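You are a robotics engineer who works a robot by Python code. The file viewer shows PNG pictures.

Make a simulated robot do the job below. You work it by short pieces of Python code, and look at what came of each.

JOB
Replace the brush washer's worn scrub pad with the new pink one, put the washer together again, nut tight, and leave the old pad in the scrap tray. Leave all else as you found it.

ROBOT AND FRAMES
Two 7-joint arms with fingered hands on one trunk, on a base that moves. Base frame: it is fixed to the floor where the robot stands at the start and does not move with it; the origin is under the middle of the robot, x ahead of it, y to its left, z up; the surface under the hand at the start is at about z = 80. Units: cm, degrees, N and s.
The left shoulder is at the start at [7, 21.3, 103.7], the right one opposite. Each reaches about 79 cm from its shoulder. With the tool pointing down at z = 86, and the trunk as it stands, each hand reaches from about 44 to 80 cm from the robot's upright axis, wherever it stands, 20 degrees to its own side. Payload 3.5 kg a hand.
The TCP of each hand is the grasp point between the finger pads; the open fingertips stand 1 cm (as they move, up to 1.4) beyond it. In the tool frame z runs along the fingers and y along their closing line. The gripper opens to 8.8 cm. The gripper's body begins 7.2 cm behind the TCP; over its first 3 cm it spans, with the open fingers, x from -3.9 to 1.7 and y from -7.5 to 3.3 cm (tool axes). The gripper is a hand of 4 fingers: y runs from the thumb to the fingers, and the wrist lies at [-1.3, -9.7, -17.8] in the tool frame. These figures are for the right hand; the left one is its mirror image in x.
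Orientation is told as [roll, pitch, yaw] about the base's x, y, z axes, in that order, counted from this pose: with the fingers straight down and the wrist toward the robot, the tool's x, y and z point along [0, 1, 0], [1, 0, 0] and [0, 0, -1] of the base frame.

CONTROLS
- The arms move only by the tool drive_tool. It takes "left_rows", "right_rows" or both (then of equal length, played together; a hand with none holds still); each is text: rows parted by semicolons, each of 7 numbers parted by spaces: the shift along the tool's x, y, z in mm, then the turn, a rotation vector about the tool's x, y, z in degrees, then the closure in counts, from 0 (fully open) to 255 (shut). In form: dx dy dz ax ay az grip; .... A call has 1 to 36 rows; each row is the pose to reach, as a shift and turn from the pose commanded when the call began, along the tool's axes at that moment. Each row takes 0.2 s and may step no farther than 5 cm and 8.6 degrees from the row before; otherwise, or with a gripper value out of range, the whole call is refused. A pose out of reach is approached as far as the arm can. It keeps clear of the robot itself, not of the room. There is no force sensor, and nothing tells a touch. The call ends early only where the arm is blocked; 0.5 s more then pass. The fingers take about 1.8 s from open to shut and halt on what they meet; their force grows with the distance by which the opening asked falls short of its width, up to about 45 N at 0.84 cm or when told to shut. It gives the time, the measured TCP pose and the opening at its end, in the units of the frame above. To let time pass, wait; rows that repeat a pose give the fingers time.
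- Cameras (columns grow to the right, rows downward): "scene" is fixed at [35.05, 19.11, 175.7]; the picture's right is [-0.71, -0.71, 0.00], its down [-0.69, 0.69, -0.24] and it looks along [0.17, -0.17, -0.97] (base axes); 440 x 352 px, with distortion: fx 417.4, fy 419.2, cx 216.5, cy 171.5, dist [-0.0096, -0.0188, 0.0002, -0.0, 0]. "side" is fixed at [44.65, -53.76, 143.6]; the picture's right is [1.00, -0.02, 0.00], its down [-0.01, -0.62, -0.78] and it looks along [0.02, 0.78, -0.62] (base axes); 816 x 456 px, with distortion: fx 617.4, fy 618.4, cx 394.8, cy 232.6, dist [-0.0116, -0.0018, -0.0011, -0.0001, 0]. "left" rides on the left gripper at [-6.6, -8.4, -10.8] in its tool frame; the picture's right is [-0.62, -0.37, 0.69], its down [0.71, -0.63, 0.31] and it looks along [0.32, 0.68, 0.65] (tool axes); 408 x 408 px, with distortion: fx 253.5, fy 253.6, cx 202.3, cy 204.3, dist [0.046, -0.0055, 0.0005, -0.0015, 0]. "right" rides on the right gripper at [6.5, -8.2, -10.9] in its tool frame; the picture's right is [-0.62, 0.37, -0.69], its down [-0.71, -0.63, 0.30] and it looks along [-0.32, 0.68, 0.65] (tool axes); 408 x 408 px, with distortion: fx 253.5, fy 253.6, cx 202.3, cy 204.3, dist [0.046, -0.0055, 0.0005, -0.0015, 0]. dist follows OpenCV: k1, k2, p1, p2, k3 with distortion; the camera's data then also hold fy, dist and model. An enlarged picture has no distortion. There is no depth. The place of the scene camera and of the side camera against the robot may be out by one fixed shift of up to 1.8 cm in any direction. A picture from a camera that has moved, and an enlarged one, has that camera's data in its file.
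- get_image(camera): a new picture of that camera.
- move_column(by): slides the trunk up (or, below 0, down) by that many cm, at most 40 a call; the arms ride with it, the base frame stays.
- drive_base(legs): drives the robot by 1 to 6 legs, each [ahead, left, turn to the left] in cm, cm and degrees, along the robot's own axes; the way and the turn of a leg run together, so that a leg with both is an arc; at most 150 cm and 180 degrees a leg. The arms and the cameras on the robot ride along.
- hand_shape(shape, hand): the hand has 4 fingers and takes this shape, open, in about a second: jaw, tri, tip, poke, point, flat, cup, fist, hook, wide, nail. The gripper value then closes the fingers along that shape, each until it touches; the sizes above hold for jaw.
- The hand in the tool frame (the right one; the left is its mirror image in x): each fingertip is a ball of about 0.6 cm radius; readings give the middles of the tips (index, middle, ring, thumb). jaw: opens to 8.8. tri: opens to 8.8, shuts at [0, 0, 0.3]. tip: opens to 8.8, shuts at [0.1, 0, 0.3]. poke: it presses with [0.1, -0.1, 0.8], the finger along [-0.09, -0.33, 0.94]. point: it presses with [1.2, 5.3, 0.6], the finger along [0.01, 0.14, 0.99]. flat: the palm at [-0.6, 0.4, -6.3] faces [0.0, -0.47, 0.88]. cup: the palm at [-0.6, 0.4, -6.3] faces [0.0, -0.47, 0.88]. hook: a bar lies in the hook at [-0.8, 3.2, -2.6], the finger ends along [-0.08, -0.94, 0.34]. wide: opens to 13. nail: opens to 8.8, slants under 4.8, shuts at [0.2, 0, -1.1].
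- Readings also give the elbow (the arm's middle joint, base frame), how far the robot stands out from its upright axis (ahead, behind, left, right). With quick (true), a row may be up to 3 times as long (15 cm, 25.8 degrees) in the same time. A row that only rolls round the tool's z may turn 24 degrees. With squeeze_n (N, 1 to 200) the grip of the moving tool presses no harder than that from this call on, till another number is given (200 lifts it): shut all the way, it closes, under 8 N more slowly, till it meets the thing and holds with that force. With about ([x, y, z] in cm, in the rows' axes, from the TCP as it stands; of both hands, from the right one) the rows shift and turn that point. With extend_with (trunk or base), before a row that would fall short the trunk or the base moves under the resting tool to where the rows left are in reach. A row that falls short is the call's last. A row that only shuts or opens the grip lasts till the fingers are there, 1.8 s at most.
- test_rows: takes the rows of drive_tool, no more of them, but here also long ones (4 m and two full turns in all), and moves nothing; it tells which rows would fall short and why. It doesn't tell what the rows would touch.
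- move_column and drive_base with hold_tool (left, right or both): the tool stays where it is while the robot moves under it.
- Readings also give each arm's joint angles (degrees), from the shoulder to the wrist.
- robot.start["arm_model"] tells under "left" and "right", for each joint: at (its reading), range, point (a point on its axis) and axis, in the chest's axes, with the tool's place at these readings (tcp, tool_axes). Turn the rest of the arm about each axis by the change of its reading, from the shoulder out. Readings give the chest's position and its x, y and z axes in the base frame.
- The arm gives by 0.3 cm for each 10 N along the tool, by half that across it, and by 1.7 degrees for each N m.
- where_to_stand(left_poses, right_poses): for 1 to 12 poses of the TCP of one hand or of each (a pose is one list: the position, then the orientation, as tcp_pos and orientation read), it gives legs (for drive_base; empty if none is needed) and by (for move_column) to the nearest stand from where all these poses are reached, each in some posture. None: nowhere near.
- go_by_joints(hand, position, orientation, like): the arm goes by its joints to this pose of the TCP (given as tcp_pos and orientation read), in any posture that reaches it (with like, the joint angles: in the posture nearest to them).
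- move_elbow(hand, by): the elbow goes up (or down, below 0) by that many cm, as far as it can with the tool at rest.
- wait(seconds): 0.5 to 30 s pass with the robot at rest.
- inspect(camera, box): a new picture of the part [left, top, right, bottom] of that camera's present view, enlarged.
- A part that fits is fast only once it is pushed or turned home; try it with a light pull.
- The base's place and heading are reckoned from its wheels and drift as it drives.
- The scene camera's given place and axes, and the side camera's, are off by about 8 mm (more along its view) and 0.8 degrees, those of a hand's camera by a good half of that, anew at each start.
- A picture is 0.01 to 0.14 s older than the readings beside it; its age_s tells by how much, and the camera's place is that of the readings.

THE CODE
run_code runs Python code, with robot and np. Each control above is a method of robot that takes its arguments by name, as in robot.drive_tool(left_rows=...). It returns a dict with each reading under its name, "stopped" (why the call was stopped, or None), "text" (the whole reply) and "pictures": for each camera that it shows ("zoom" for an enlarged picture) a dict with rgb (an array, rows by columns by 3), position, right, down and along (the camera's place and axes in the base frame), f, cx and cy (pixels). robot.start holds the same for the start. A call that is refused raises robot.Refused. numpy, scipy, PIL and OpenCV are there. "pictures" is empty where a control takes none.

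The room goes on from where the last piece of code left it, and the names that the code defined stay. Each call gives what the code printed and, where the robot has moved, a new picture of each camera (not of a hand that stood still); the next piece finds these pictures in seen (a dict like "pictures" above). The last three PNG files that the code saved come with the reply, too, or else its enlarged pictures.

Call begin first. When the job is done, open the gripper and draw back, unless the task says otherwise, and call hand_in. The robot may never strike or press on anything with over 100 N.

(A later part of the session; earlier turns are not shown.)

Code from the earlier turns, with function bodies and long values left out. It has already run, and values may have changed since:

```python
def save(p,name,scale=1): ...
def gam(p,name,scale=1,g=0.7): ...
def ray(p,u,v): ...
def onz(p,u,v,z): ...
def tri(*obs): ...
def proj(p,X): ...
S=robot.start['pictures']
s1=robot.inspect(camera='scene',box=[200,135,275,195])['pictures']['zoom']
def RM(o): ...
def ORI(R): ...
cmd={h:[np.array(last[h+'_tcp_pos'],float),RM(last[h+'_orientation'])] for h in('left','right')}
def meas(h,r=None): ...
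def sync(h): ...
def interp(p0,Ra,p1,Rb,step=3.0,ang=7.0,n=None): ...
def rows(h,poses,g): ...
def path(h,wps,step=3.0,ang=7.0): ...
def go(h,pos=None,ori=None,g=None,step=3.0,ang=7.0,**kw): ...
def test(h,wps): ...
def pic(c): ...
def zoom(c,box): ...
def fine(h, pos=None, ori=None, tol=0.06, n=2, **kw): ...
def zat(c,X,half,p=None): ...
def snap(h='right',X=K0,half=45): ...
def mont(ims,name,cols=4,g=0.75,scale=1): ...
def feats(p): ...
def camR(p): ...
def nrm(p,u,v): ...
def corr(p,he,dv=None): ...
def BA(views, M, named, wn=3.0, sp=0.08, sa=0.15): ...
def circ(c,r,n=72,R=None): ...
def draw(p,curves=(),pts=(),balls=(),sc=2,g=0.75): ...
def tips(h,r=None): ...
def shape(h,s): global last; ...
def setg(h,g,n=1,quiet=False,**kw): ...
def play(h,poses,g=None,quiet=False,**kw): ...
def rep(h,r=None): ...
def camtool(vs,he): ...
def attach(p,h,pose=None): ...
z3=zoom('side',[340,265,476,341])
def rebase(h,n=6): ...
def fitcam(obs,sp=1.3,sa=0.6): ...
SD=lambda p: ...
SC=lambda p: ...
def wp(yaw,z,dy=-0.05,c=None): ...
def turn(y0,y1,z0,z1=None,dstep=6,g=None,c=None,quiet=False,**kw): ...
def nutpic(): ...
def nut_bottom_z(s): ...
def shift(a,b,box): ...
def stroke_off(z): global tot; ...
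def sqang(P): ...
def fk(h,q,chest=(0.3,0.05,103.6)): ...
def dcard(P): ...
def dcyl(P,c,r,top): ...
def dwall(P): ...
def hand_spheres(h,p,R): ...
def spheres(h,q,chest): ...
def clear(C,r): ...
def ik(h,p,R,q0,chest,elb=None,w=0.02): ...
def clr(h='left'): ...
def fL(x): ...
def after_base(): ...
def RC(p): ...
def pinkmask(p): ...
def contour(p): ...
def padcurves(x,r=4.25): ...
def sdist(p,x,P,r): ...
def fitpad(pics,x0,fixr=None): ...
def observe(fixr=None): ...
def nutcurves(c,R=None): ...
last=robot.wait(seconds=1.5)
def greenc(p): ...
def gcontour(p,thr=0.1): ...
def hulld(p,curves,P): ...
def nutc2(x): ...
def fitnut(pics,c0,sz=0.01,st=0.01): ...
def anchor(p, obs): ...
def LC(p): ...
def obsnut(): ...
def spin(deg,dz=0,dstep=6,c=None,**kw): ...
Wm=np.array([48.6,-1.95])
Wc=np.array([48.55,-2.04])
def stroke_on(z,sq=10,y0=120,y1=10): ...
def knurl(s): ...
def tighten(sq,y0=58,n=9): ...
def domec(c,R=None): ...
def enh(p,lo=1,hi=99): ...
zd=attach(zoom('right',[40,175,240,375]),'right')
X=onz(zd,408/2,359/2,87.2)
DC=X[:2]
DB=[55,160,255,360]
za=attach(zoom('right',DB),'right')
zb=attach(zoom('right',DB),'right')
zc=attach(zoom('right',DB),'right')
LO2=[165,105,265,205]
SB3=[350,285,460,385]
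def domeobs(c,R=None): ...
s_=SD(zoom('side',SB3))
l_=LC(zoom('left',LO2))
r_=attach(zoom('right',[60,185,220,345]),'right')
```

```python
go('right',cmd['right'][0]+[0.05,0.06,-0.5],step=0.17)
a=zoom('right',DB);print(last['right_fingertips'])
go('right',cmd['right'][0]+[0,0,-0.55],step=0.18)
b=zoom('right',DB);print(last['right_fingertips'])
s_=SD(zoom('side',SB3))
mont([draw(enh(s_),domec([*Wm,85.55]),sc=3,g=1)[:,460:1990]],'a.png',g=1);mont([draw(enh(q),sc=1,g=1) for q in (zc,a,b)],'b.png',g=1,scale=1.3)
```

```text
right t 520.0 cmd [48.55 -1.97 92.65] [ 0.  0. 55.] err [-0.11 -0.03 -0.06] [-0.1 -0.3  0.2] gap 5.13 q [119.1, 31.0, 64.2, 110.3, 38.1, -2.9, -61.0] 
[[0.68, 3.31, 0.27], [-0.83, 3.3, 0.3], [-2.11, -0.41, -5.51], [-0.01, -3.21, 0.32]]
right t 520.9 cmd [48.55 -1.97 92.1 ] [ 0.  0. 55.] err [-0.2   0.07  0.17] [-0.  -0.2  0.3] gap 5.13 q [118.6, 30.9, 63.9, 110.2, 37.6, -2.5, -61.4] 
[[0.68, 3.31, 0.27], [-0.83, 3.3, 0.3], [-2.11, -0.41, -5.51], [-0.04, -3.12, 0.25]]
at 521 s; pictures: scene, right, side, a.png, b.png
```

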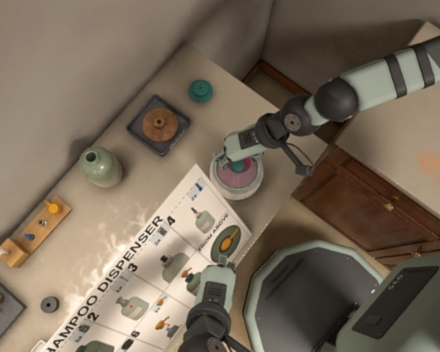

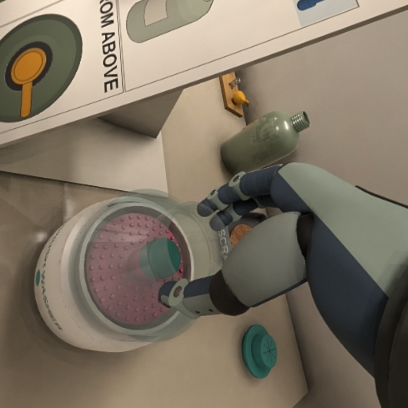

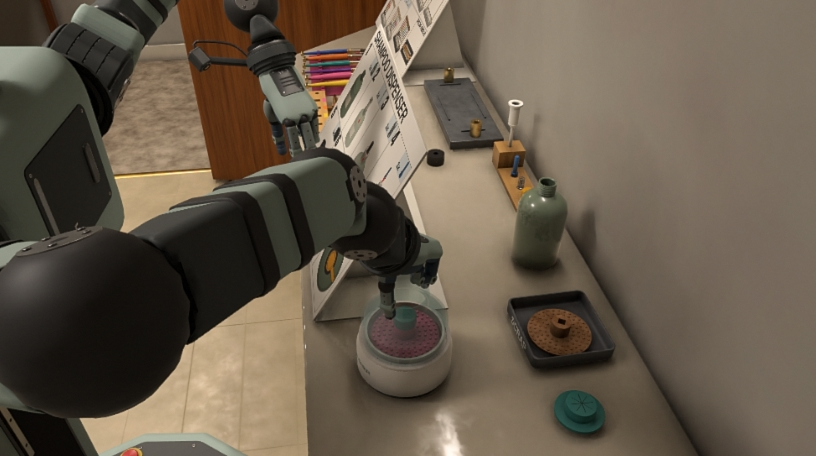

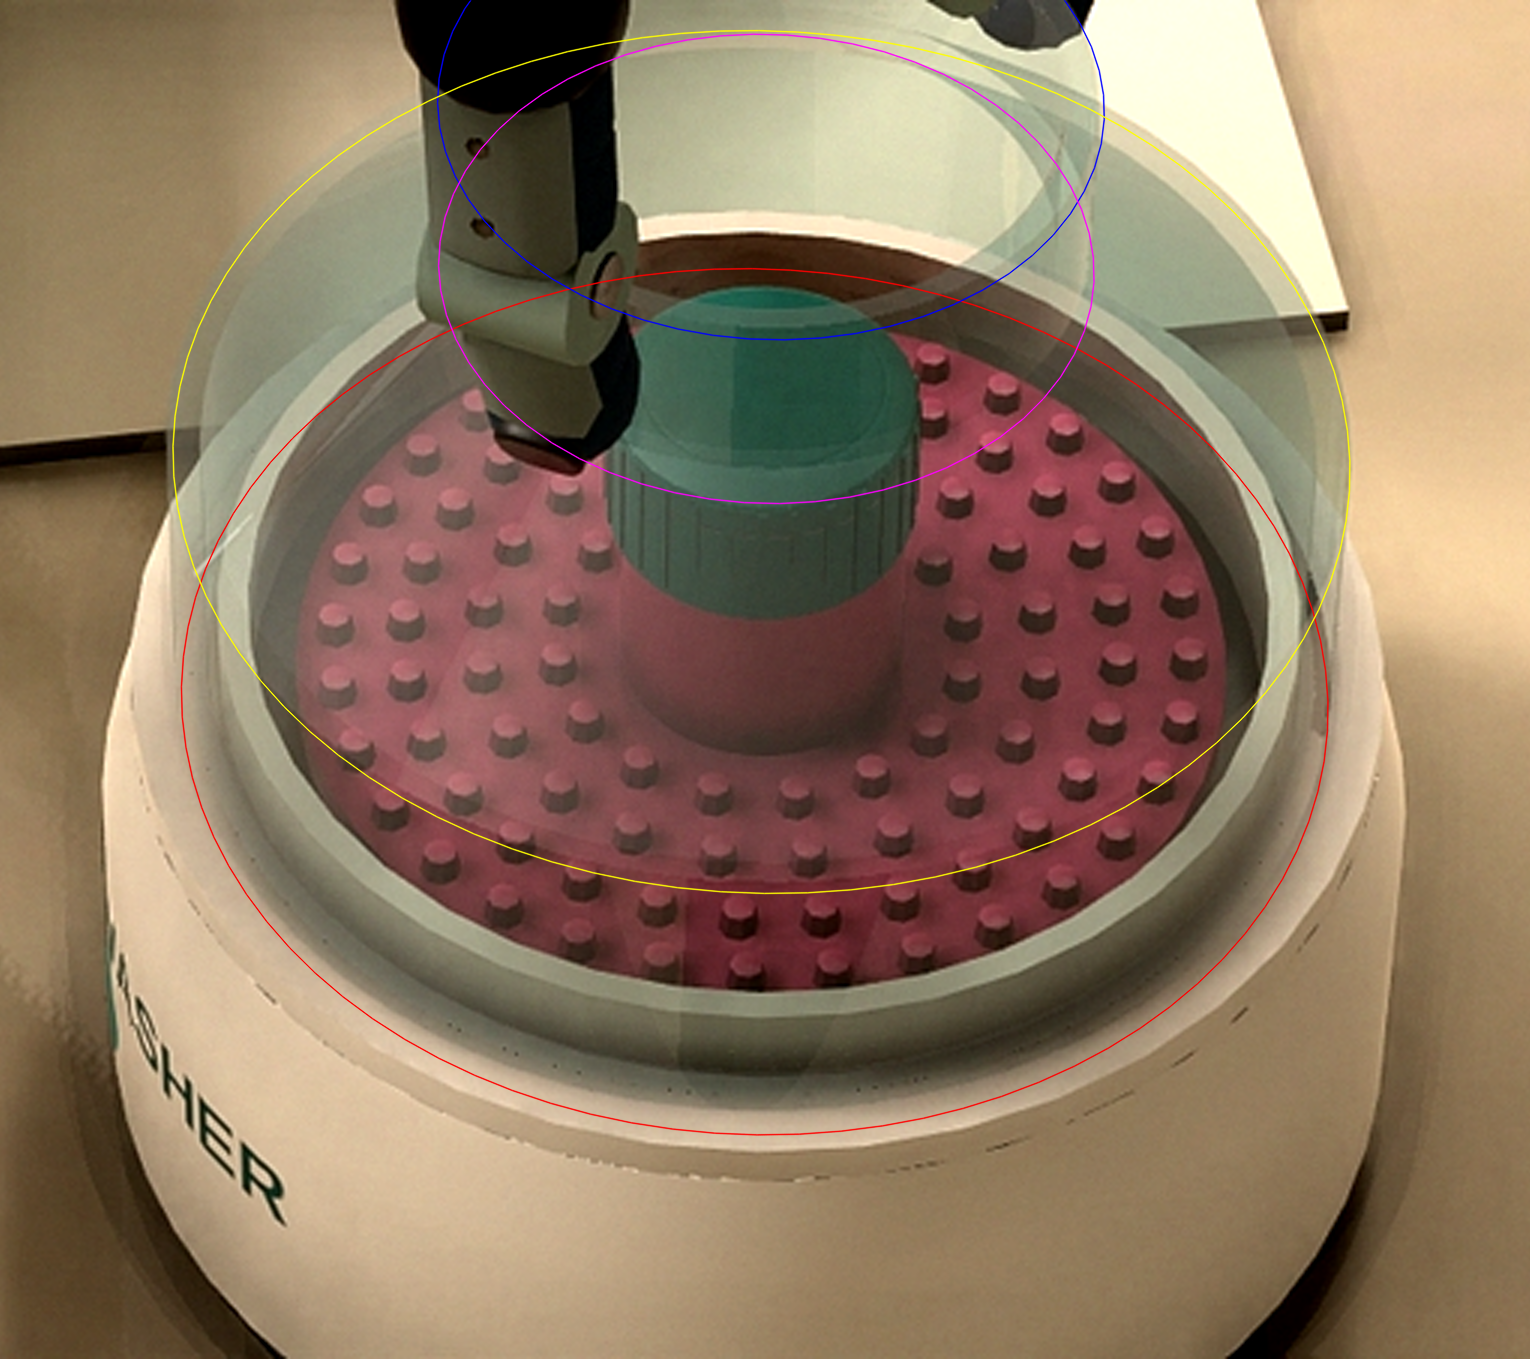

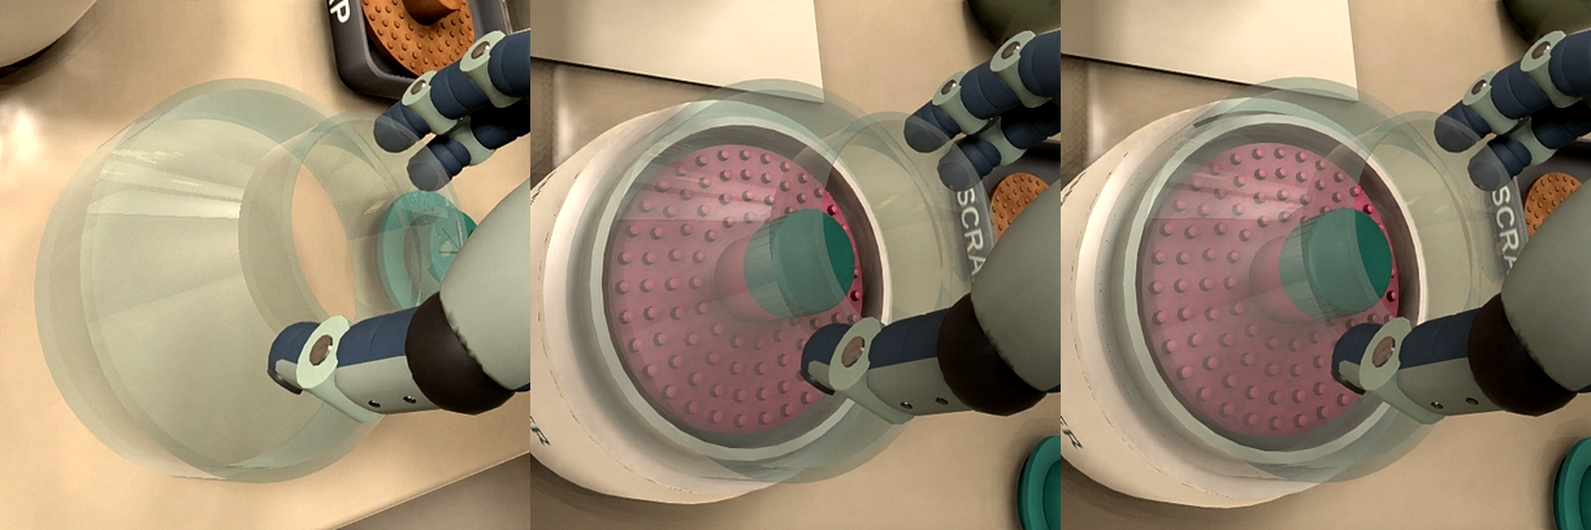

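```python
setg('right',20,n=2)
go('right',cmd['right'][0]+[0,0,6],step=1.2)
go('right',(50,-6,102),(0,0,40))
z3n=zoom('side',[340,265,476,341])
mont([z3,z3n],'b.png',cols=1,scale=1.3)
test('right',[((62,-10,98),(0,0,40)),((69.5,-10.6,88),None),((69.5,-10.6,82.3),None)])
play('right',path('right',[((62,-10,98),(0,0,40)),((69.4,-10.6,87),None)],step=2.5),g=90)
zk_=attach(zat('right',(69.5,-10.6,82.5),50),'right')
mont([draw(zk_,[circ((69.5,-10.6,82.75),1.8)],pts=[(69.5,-10.6,82.75)],sc=2)],'a.png',g=1)
```

```text
20 gap 8.09 [[0.78, 4.67, 0.31], [-0.83, 4.78, 0.31], [-2.07, -0.62, -4.64], [-0.01, -4.64, 0.22]] [48.47, -2.1, 92.1] [-0.2, -0.2, 55.1]
right t 523.9 cmd [48.55 -1.97 98.1 ] [ 0.  0. 55.] err [ 0.17 -0.08  0.06] [ 0.  -0.3  0.1] gap 8.09 q [125.1, 30.9, 67.4, 107.9, 42.2, -10.6, -58.9] 
right t 525.0 cmd [ 50.  -6. 102.] [ 0.  0. 40.] err [-0.05 -0.14 -0.05] [ 0.1 -0.   0.1] gap 8.09 q [130.9, 34.1, 68.9, 108.2, 51.0, -9.9, -47.8] 
every row is in reach
right fingertips at the last pose, as now bent (base frame): [[72.6, -7.0, 82.2], [73.7, -8.3, 82.2], [70.4, -12.6, 87.2], [66.0, -13.7, 82.3]]
right t 527.9 cmd [ 69.4 -10.6  87. ] [ 0.  0. 40.] err [0.   0.03 0.18] [0.  0.  0.1] gap 5.8 q [101.9, 13.6, 52.5, 46.8, 28.8, -27.7, -73.1]
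at 528 s; pictures: scene, right, side, b.png, a.png
```

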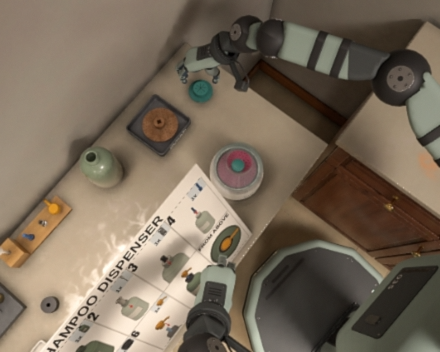

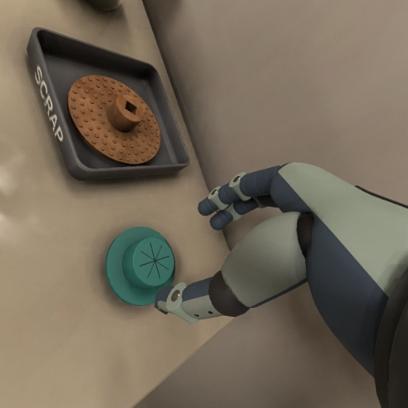

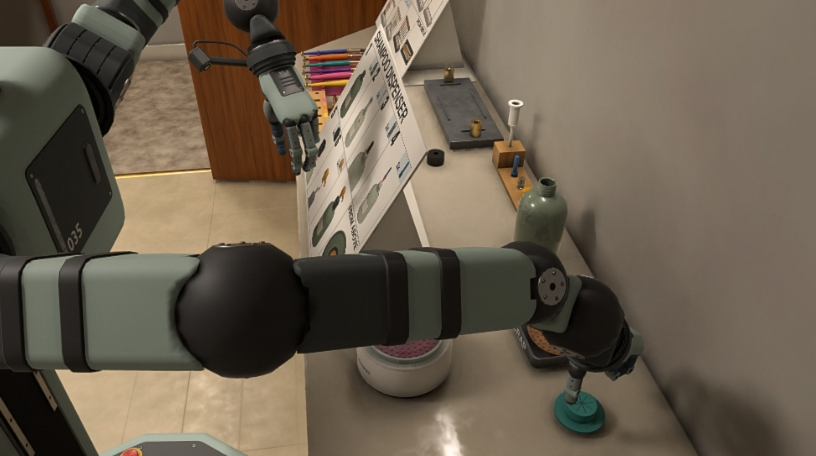

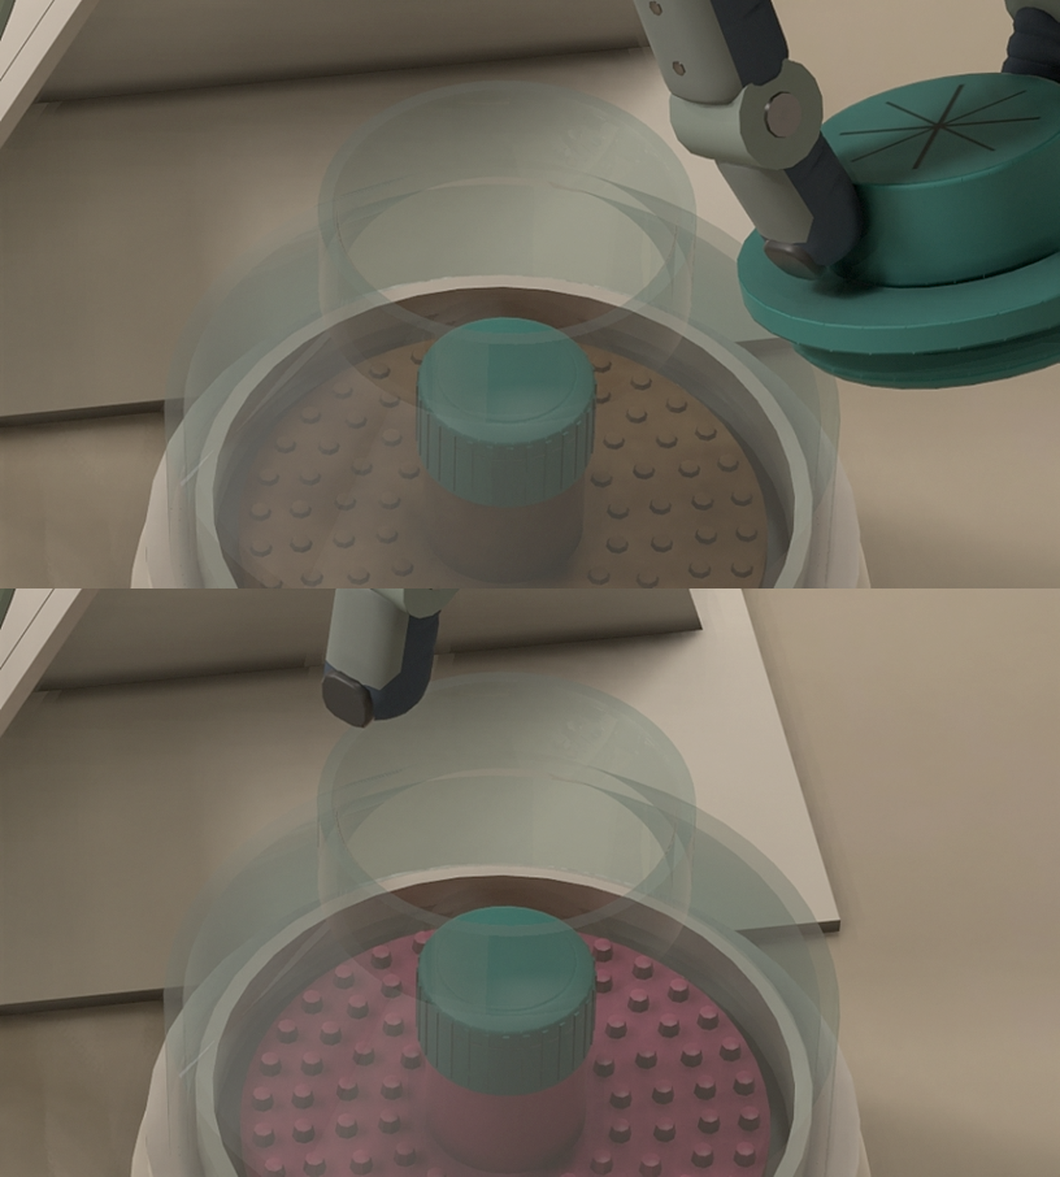

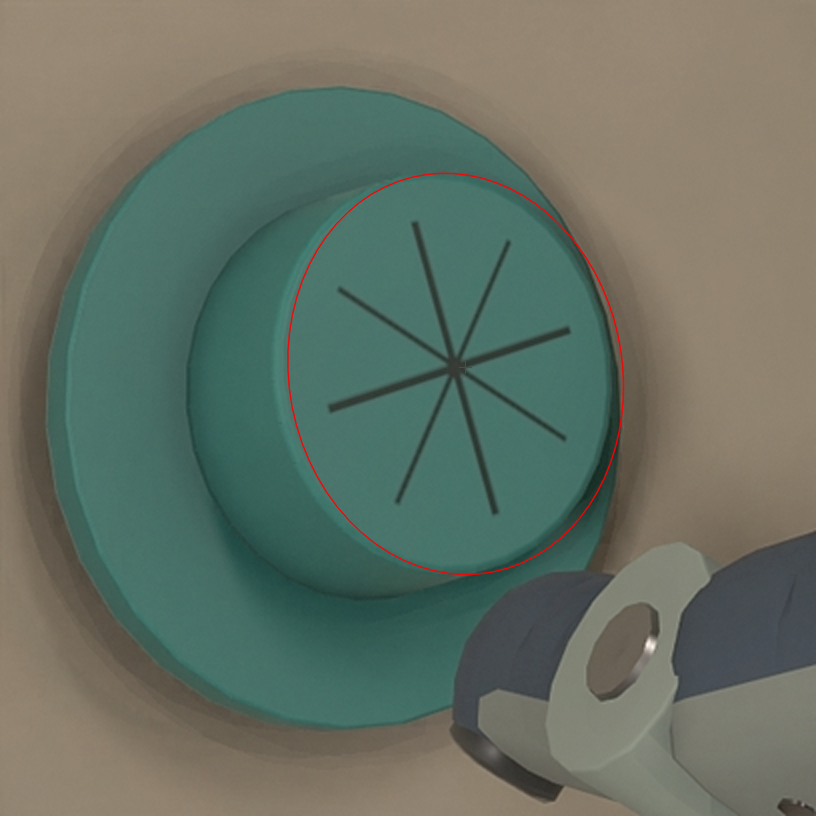

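```python
X=onz(zk_,455/2-.25,368/2-.25,82.7);print(X)
go('right',*wp(40,82.2,c=X[:2]),step=1.2)
CB=[120,180,260,320]
za=attach(zoom('right',CB),'right')
setg('right',255,squeeze_n=12)
zb=zoom('right',CB)
go('right',cmd['right'][0]+[0,0,2.5],step=0.6);print(last['right_fingertips'])
zc=zoom('right',CB)
mont([za,zb,zc],'c.png',scale=1.3)
if 2.3<last['right_finger_gap']<3.8:
    play('right',path('right',[((68,-10.6,92),None),((61,-9,99),None),wp(40,99,c=(48.5,-2.05))],step=2.2))
    go('right',*wp(40,96.3,c=(48.5,-2.05)),step=1)
    LO3=[115,75,215,175];SB4=[365,255,445,325]
    s_=SD(zoom('side',SB4));l_=LC(zoom('left',LO3))
    def capc(c,R=None):
        c=np.array(c,float);n=np.array([0,0,1.]) if R is None else R[:,2]
        return [circ(c,3.0,90,R),circ(c+0.4*n,3.0,90,R),circ(c+2.0*n,1.8,60,R),circ(c-0.8*n,2.55,60,R)]
    cs=capc([48.55,-1.97,94.8])+[circ([48.53,-1.97,93.0],2.9)]
    mont([draw(enh(s_),cs,sc=2,g=1)],'a.png',g=1);mont([draw(enh(l_),cs,sc=2,g=1)],'b.png',g=1)
```

```text
[ 69.42 -10.59  82.7 ]
right t 529.4 cmd [ 69.38 -10.62  82.2 ] [ 0.  0. 40.] err [ 0.17 -0.    0.14] [0.  0.  0.1] gap 5.8 q [96.1, 12.4, 51.3, 43.5, 24.5, -26.3, -73.4] 
255 gap 2.81 [[0.67, 2.15, 0.4], [-0.75, 1.89, 0.39], [-2.12, -0.61, -4.82], [-0.07, -2.29, 0.33]] [69.54, -10.62, 82.37] [0.0, 0.0, 40.1]
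right t 532.6 cmd [ 69.38 -10.62  84.7 ] [ 0.  0. 40.] err [-0.02 -0.2   0.33] [0.  0.  0.1] gap 2.82 q [98.7, 13.9, 55.0, 45.5, 29.4, -25.9, -76.0] 
[[0.67, 2.15, 0.4], [-0.73, 1.95, 0.23], [-2.08, -0.46, -5.52], [-0.07, -2.29, 0.33]]
right t 536.4 cmd [48.46 -2.08 99.  ] [ 0.  0. 40.] err [ 0.02 -0.01  0.1 ] [0.  0.  0.2] gap 2.82 q [127.5, 28.7, 69.6, 111.4, 49.6, -3.1, -41.4] 
right t 537.4 cmd [48.46 -2.08 96.3 ] [ 0.  0. 40.] err [-0.07 -0.07  0.08] [0.1 0.1 0.3] gap 2.82 q [124.8, 28.7, 67.7, 112.8, 47.5, 0.9, -41.8]
at 537 s; pictures: scene, right, side, c.png, a.png, b.png
```

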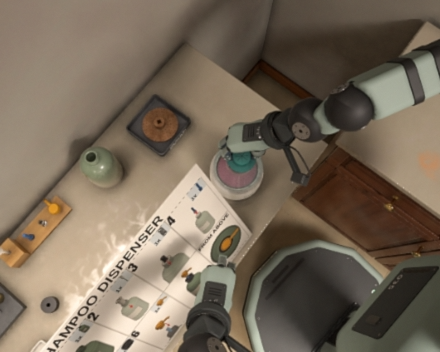

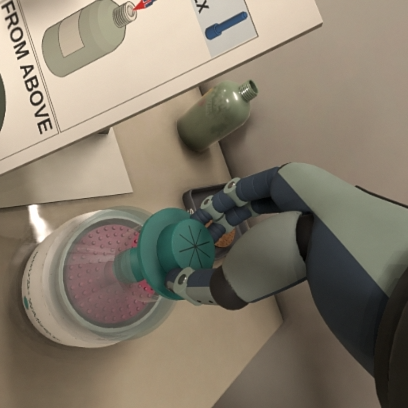

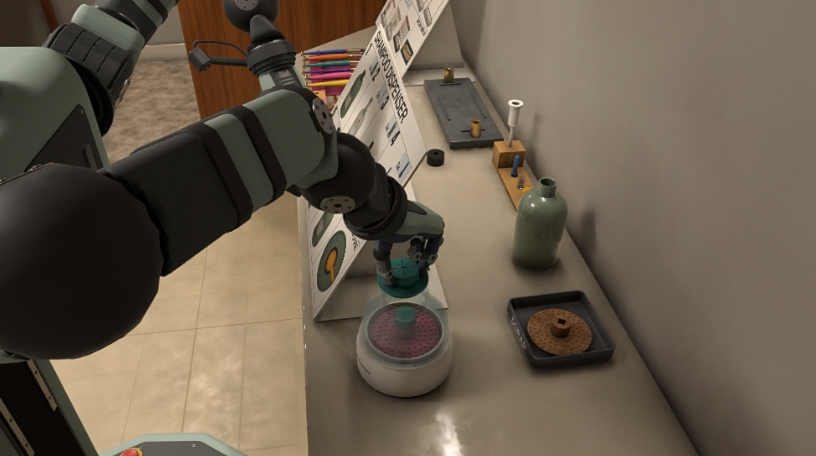

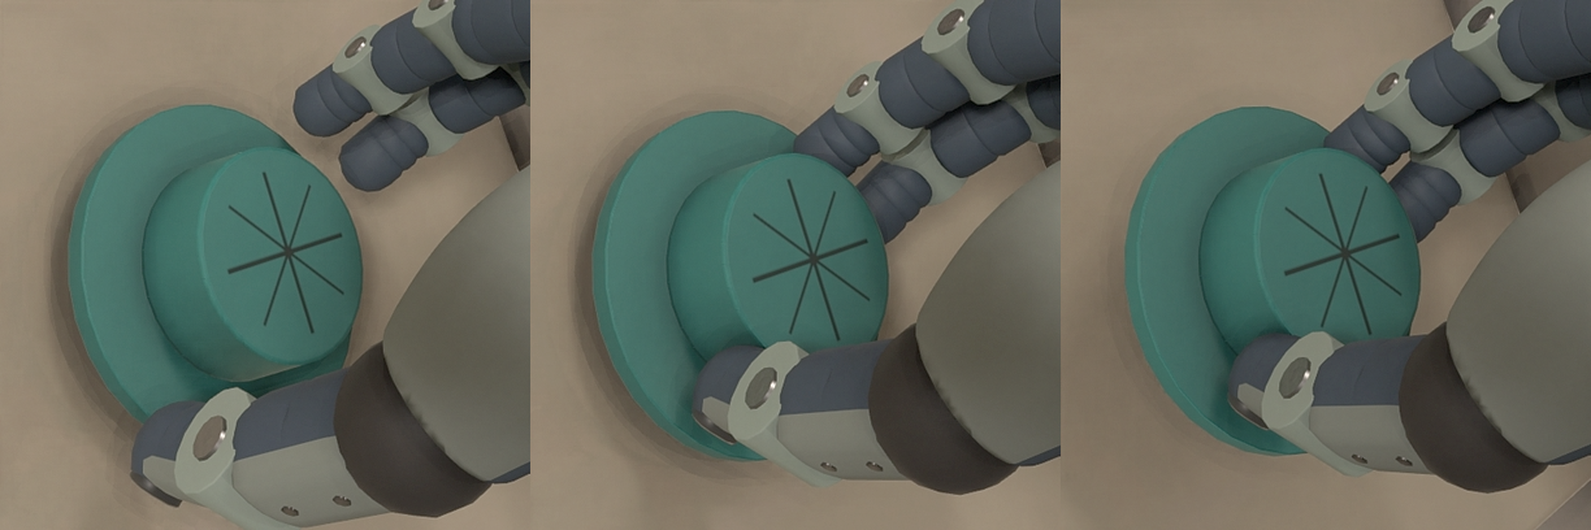

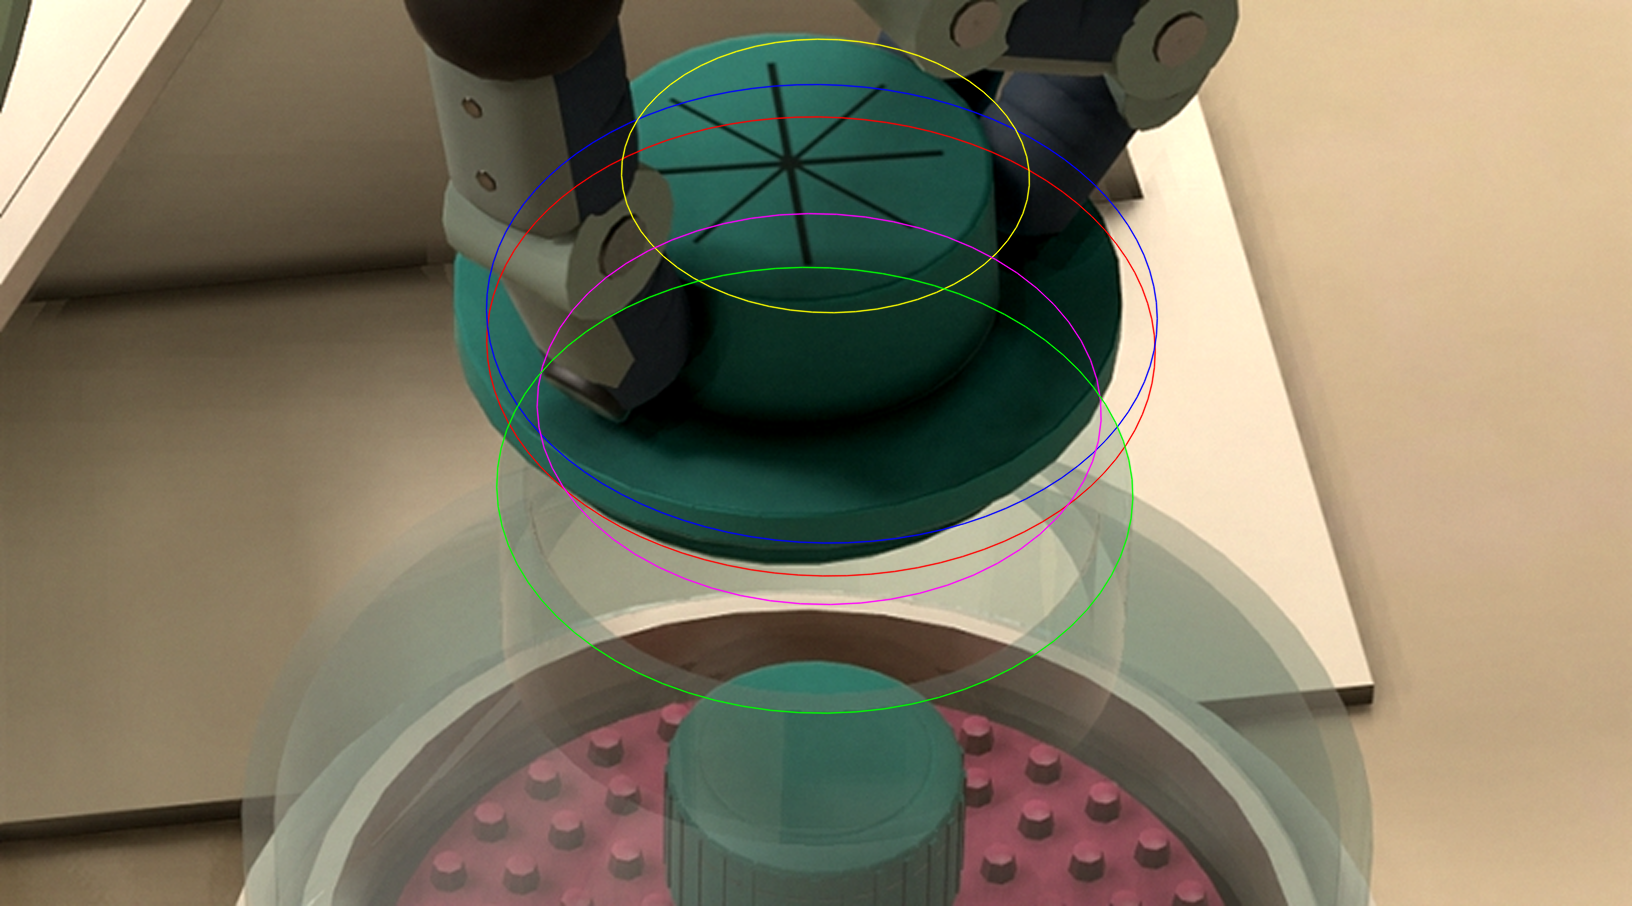

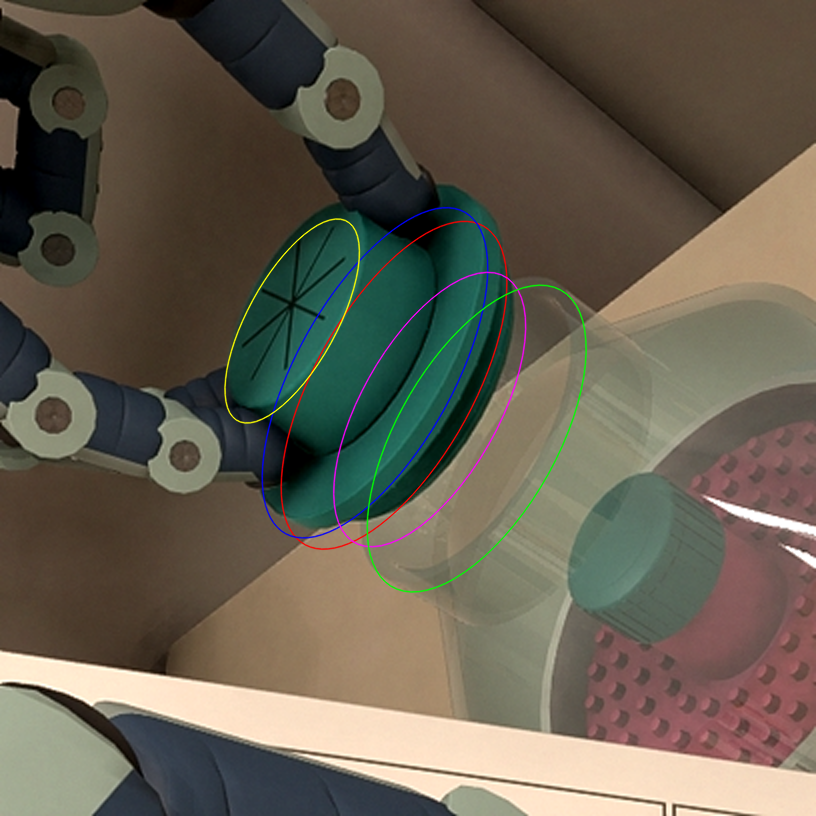

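```python
Xs,e=tri((s_,790/2-.25,162/2-.25),(l_,(292+3)/2-.25,(304+6)/2-.25));print(Xs,e)
NK=np.array([48.53,-1.96])
go('right',cmd['right'][0]+[*(NK-Xs[:2]),95.95-Xs[2]],step=0.4)
s_=SD(zoom('side',SB4));l_=LC(zoom('left',LO3))
cs=capc([*NK,93.98])+[circ([*NK,93.0],2.9)]
mont([draw(enh(s_),cs,pts=[(*NK,95.95)],sc=2,g=1)],'a.png',g=1);mont([draw(enh(l_),cs,pts=[(*NK,95.95)],sc=2,g=1),draw(enh(zoom('right',[100,180,240,320])),sc=2,g=1)],'b.png',g=1)
```

```text
[48.24 -1.94 96.91] [0.0, 0.0]
right t 538.5 cmd [48.75 -2.11 95.34] [ 0.  0. 40.] err [0.1  0.08 0.13] [ 0.1 -0.1 -0. ] gap 2.82 q [123.5, 28.5, 66.9, 112.3, 46.5, 2.0, -42.7]
at 538 s; pictures: scene, right, side, a.png, b.png
```

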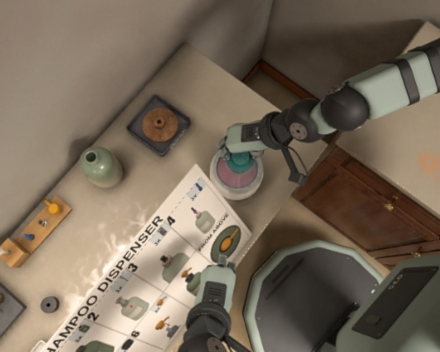

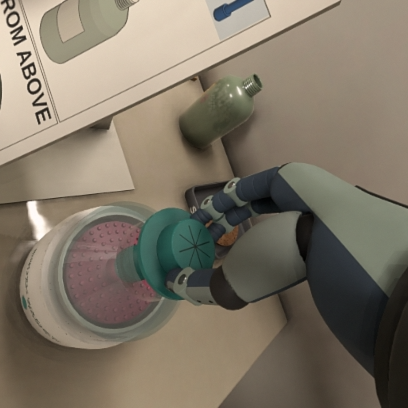

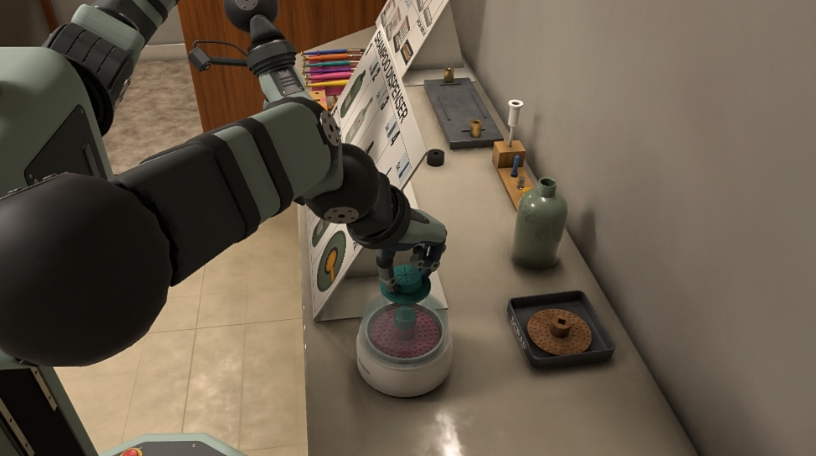

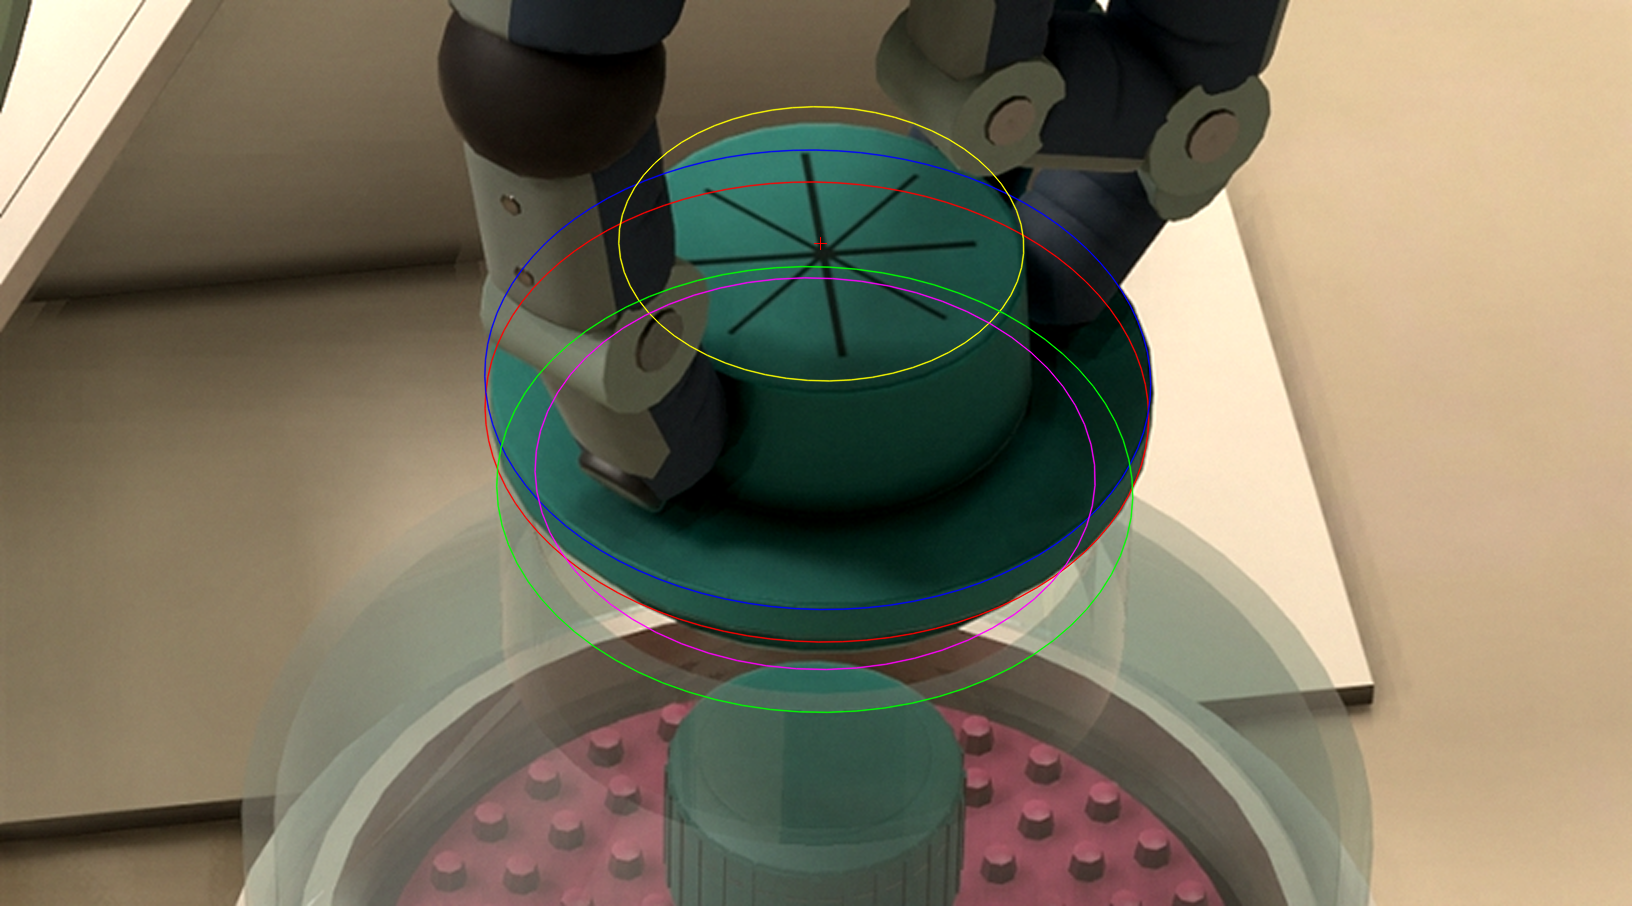

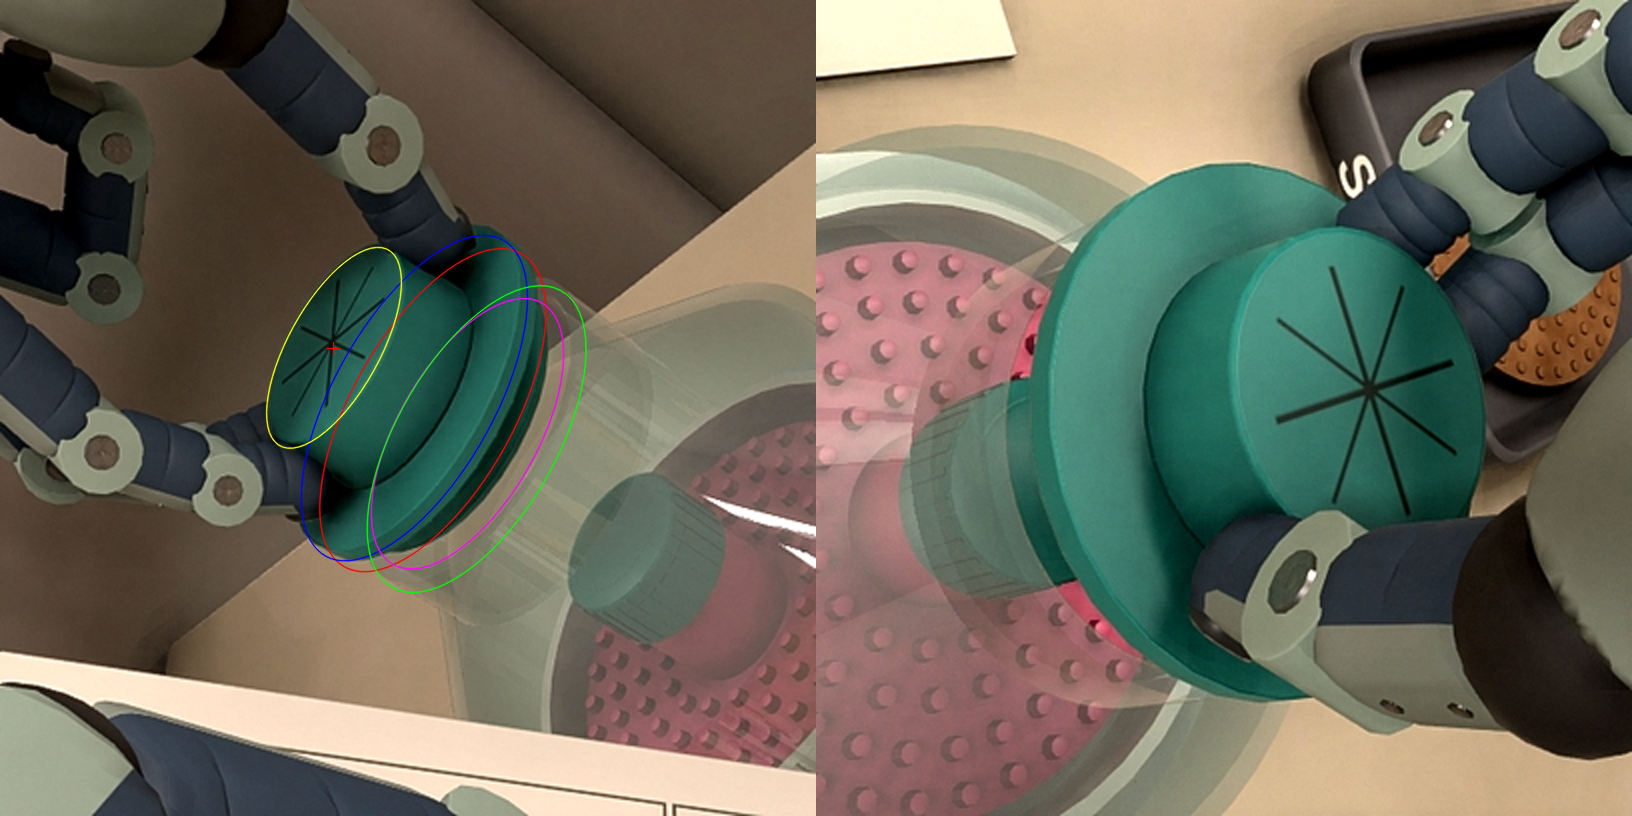

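```python
go('right',cmd['right'][0]+[-0.03,0,-0.5],step=0.17)
a=SD(zoom('side',SB4))
go('right',cmd['right'][0]+[0,0,-0.6],step=0.2)
b=SD(zoom('side',SB4))
mont([draw(enh(q),capc([*NK,92.97]),pts=[(*NK,94.94)],sc=1,g=1) for q in (a,b)],'a.png',g=1);print(last['right_fingertips'])
gam(zoom('left',LO3),'b.png',2)
```

```text
right t 539.3 cmd [48.72 -2.11 94.84] [ 0.  0. 40.] err [-0.02 -0.02  0.04] [0.1 0.1 0.1] gap 2.82 q [123.1, 28.5, 66.5, 112.6, 46.1, 2.6, -42.8] 
right t 540.1 cmd [48.72 -2.11 94.24] [ 0.  0. 40.] err [-0.05 -0.01  0.12] [ 0.1 -0.   0.1] gap 2.82 q [122.5, 28.6, 66.1, 112.9, 45.5, 3.6, -43.0] 
[[0.67, 2.15, 0.4], [-0.73, 1.95, 0.23], [-2.08, -0.46, -5.52], [0.16, -2.25, 0.26]]
at 540 s; pictures: scene, right, side, a.png, b.png
```

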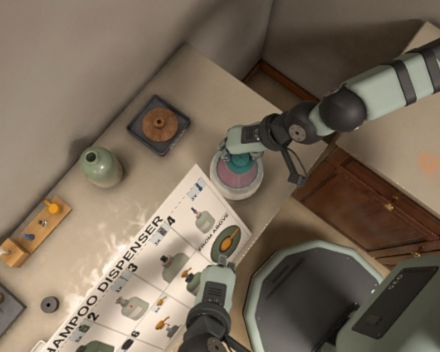

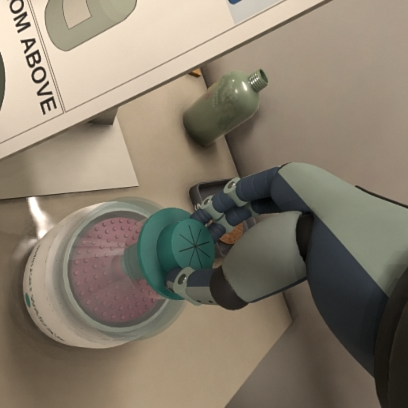

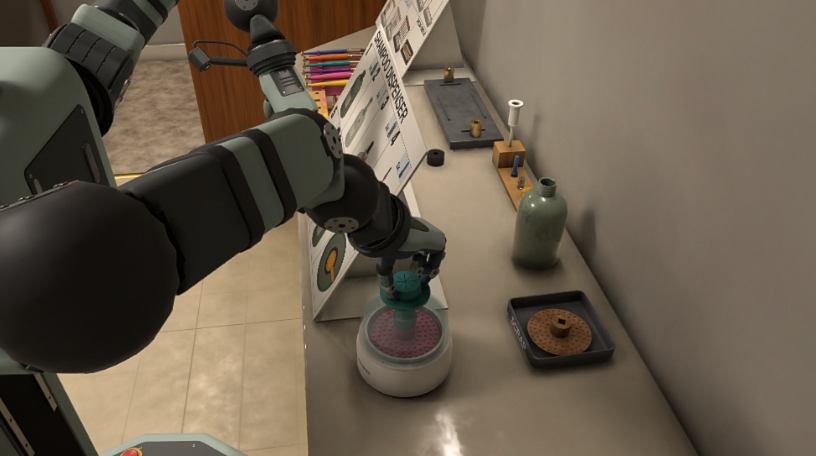

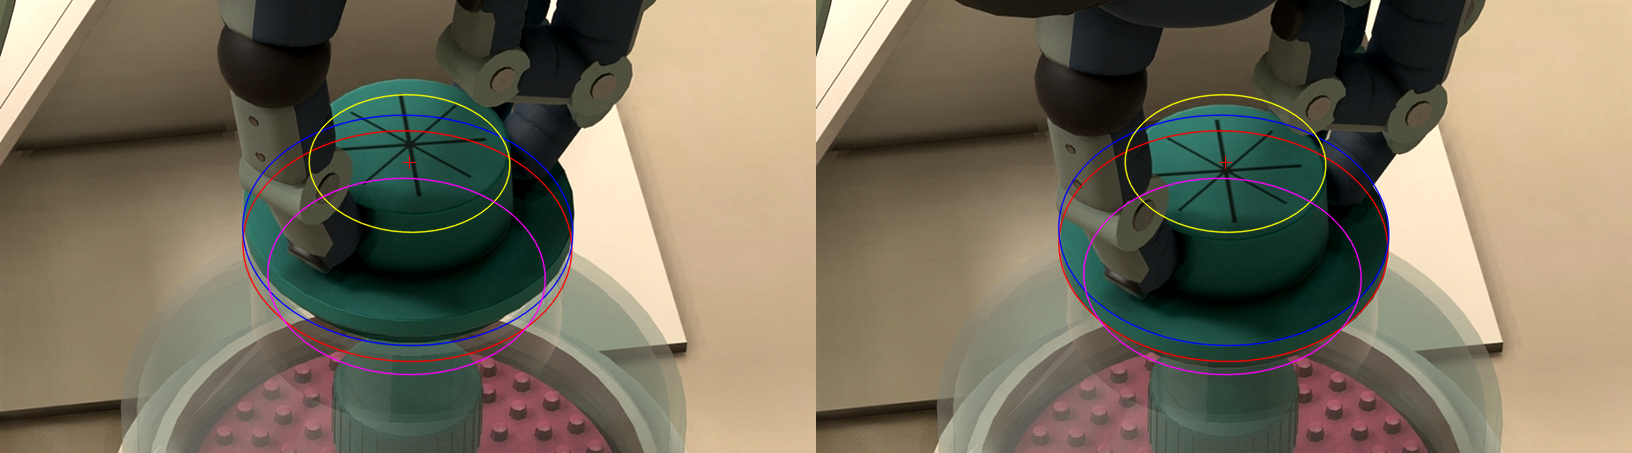

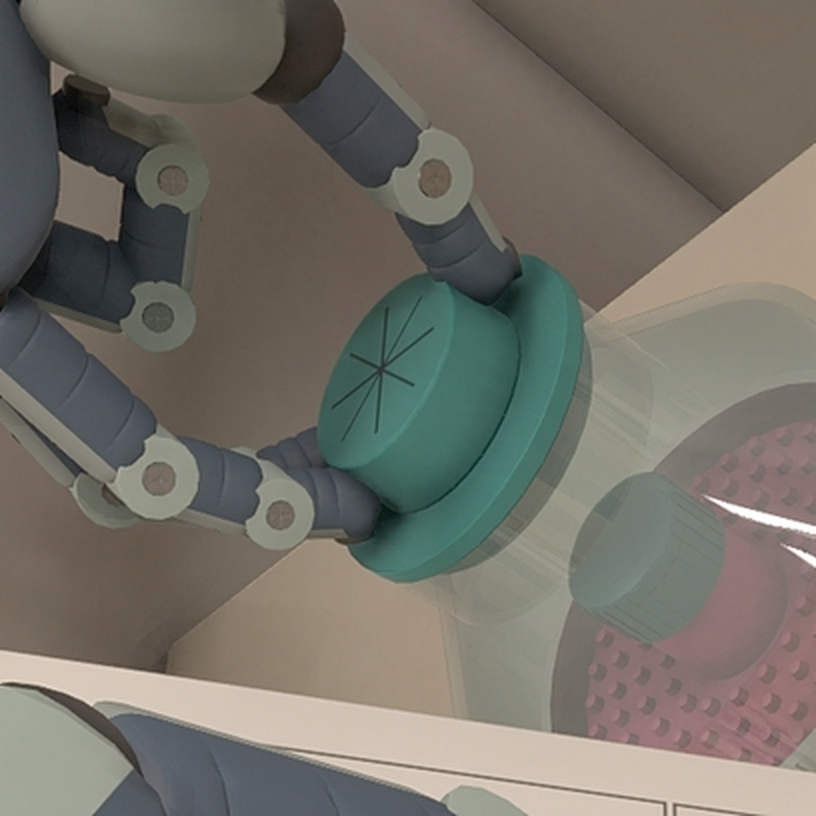

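```python
setg('right',60,n=2)
go('right',cmd['right'][0]+[0,0,6],step=1.2)
go('right',(44,-16,108),(0,0,40),g=0)
go('right',(38,-24,104),(0,0,45))
go('left',(35,24,110),(0,0,-45),g=0);clr()
last=robot.wait(seconds=2)
f1=zoom('side',[340,265,476,341]);f2=zoom('side',[340,325,476,401]);f3=SC(zoom('scene',[200,135,275,195]))
mont([f1,f2],'a.png',cols=1,scale=1.5)
pS2=pic('side');pC2=pic('scene')
for n,box in dict(bottle=(512,180,570,270),card=(305,230,350,322),plate=(425,285,452,312),rack=(492,140,528,190),tray=(505,290,525,350),washer=(356,362,452,398)).items(): print(n,shift(S['side'],pS2,box))
mont([S['scene'],pC2],'b.png',scale=1.8,g=0.9)
mont([s1,f3,zoom('scene',[115,85,205,165])],'c.png',scale=1.2)
```

```text
60 gap 7.01 [[0.66, 3.81, 0.46], [-0.77, 3.97, 0.42], [-2.14, -0.56, -4.7], [-0.02, -4.05, 0.37]] [48.74, -2.22, 94.35] [0.1, 0.0, 40.1]
right t 543.5 cmd [ 48.72  -2.11 100.24] [ 0.  0. 40.] err [ 0.13 -0.05  0.15] [0.1 0.1 0.1] gap 7.01 q [128.8, 28.5, 69.9, 109.8, 50.1, -5.4, -41.8] 
right t 545.2 cmd [ 44. -16. 108.] [ 0.  0. 40.] err [ 0.15 -0.03 -0.05] [0.2 0.1 0.1] gap 8.2 q [145.3, 53.7, 69.0, 117.9, 61.2, -22.2, -54.6] 
right t 546.7 cmd [ 38. -24. 104.] [ 0.  0. 45.] err [-0.05 -0.09  0.03] [ 0.1 -0.4 -0. ] gap 8.2 q [152.4, 76.3, 65.3, 129.7, 70.0, -25.7, -69.8] 
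left t 548.8 cmd [ 35.  24. 110.] [  0.   0. -45.] err [0.33 0.92 0.1 ] [-0.1  0.2  0.1] gap 8.18 q [161.0, 71.8, 68.5, 125.3, 75.8, -36.6, -68.1] 
clear card/bottle/tube/wall [11.2 32.3 39.9 37.4] elbow [11.34, 49.02, 120.2] chest [0.12, 0.36, 109.74]
bottle (0, 0, 0.81)
card (0, 0, 0.94)
plate (0, 0, 0.96)
rack (0, 0, 1.0)
tray (0, 0, 0.99)
washer (0, 0, 0.97)
at 553 s; pictures: scene, right, left, side, a.png, b.png, c.png
```

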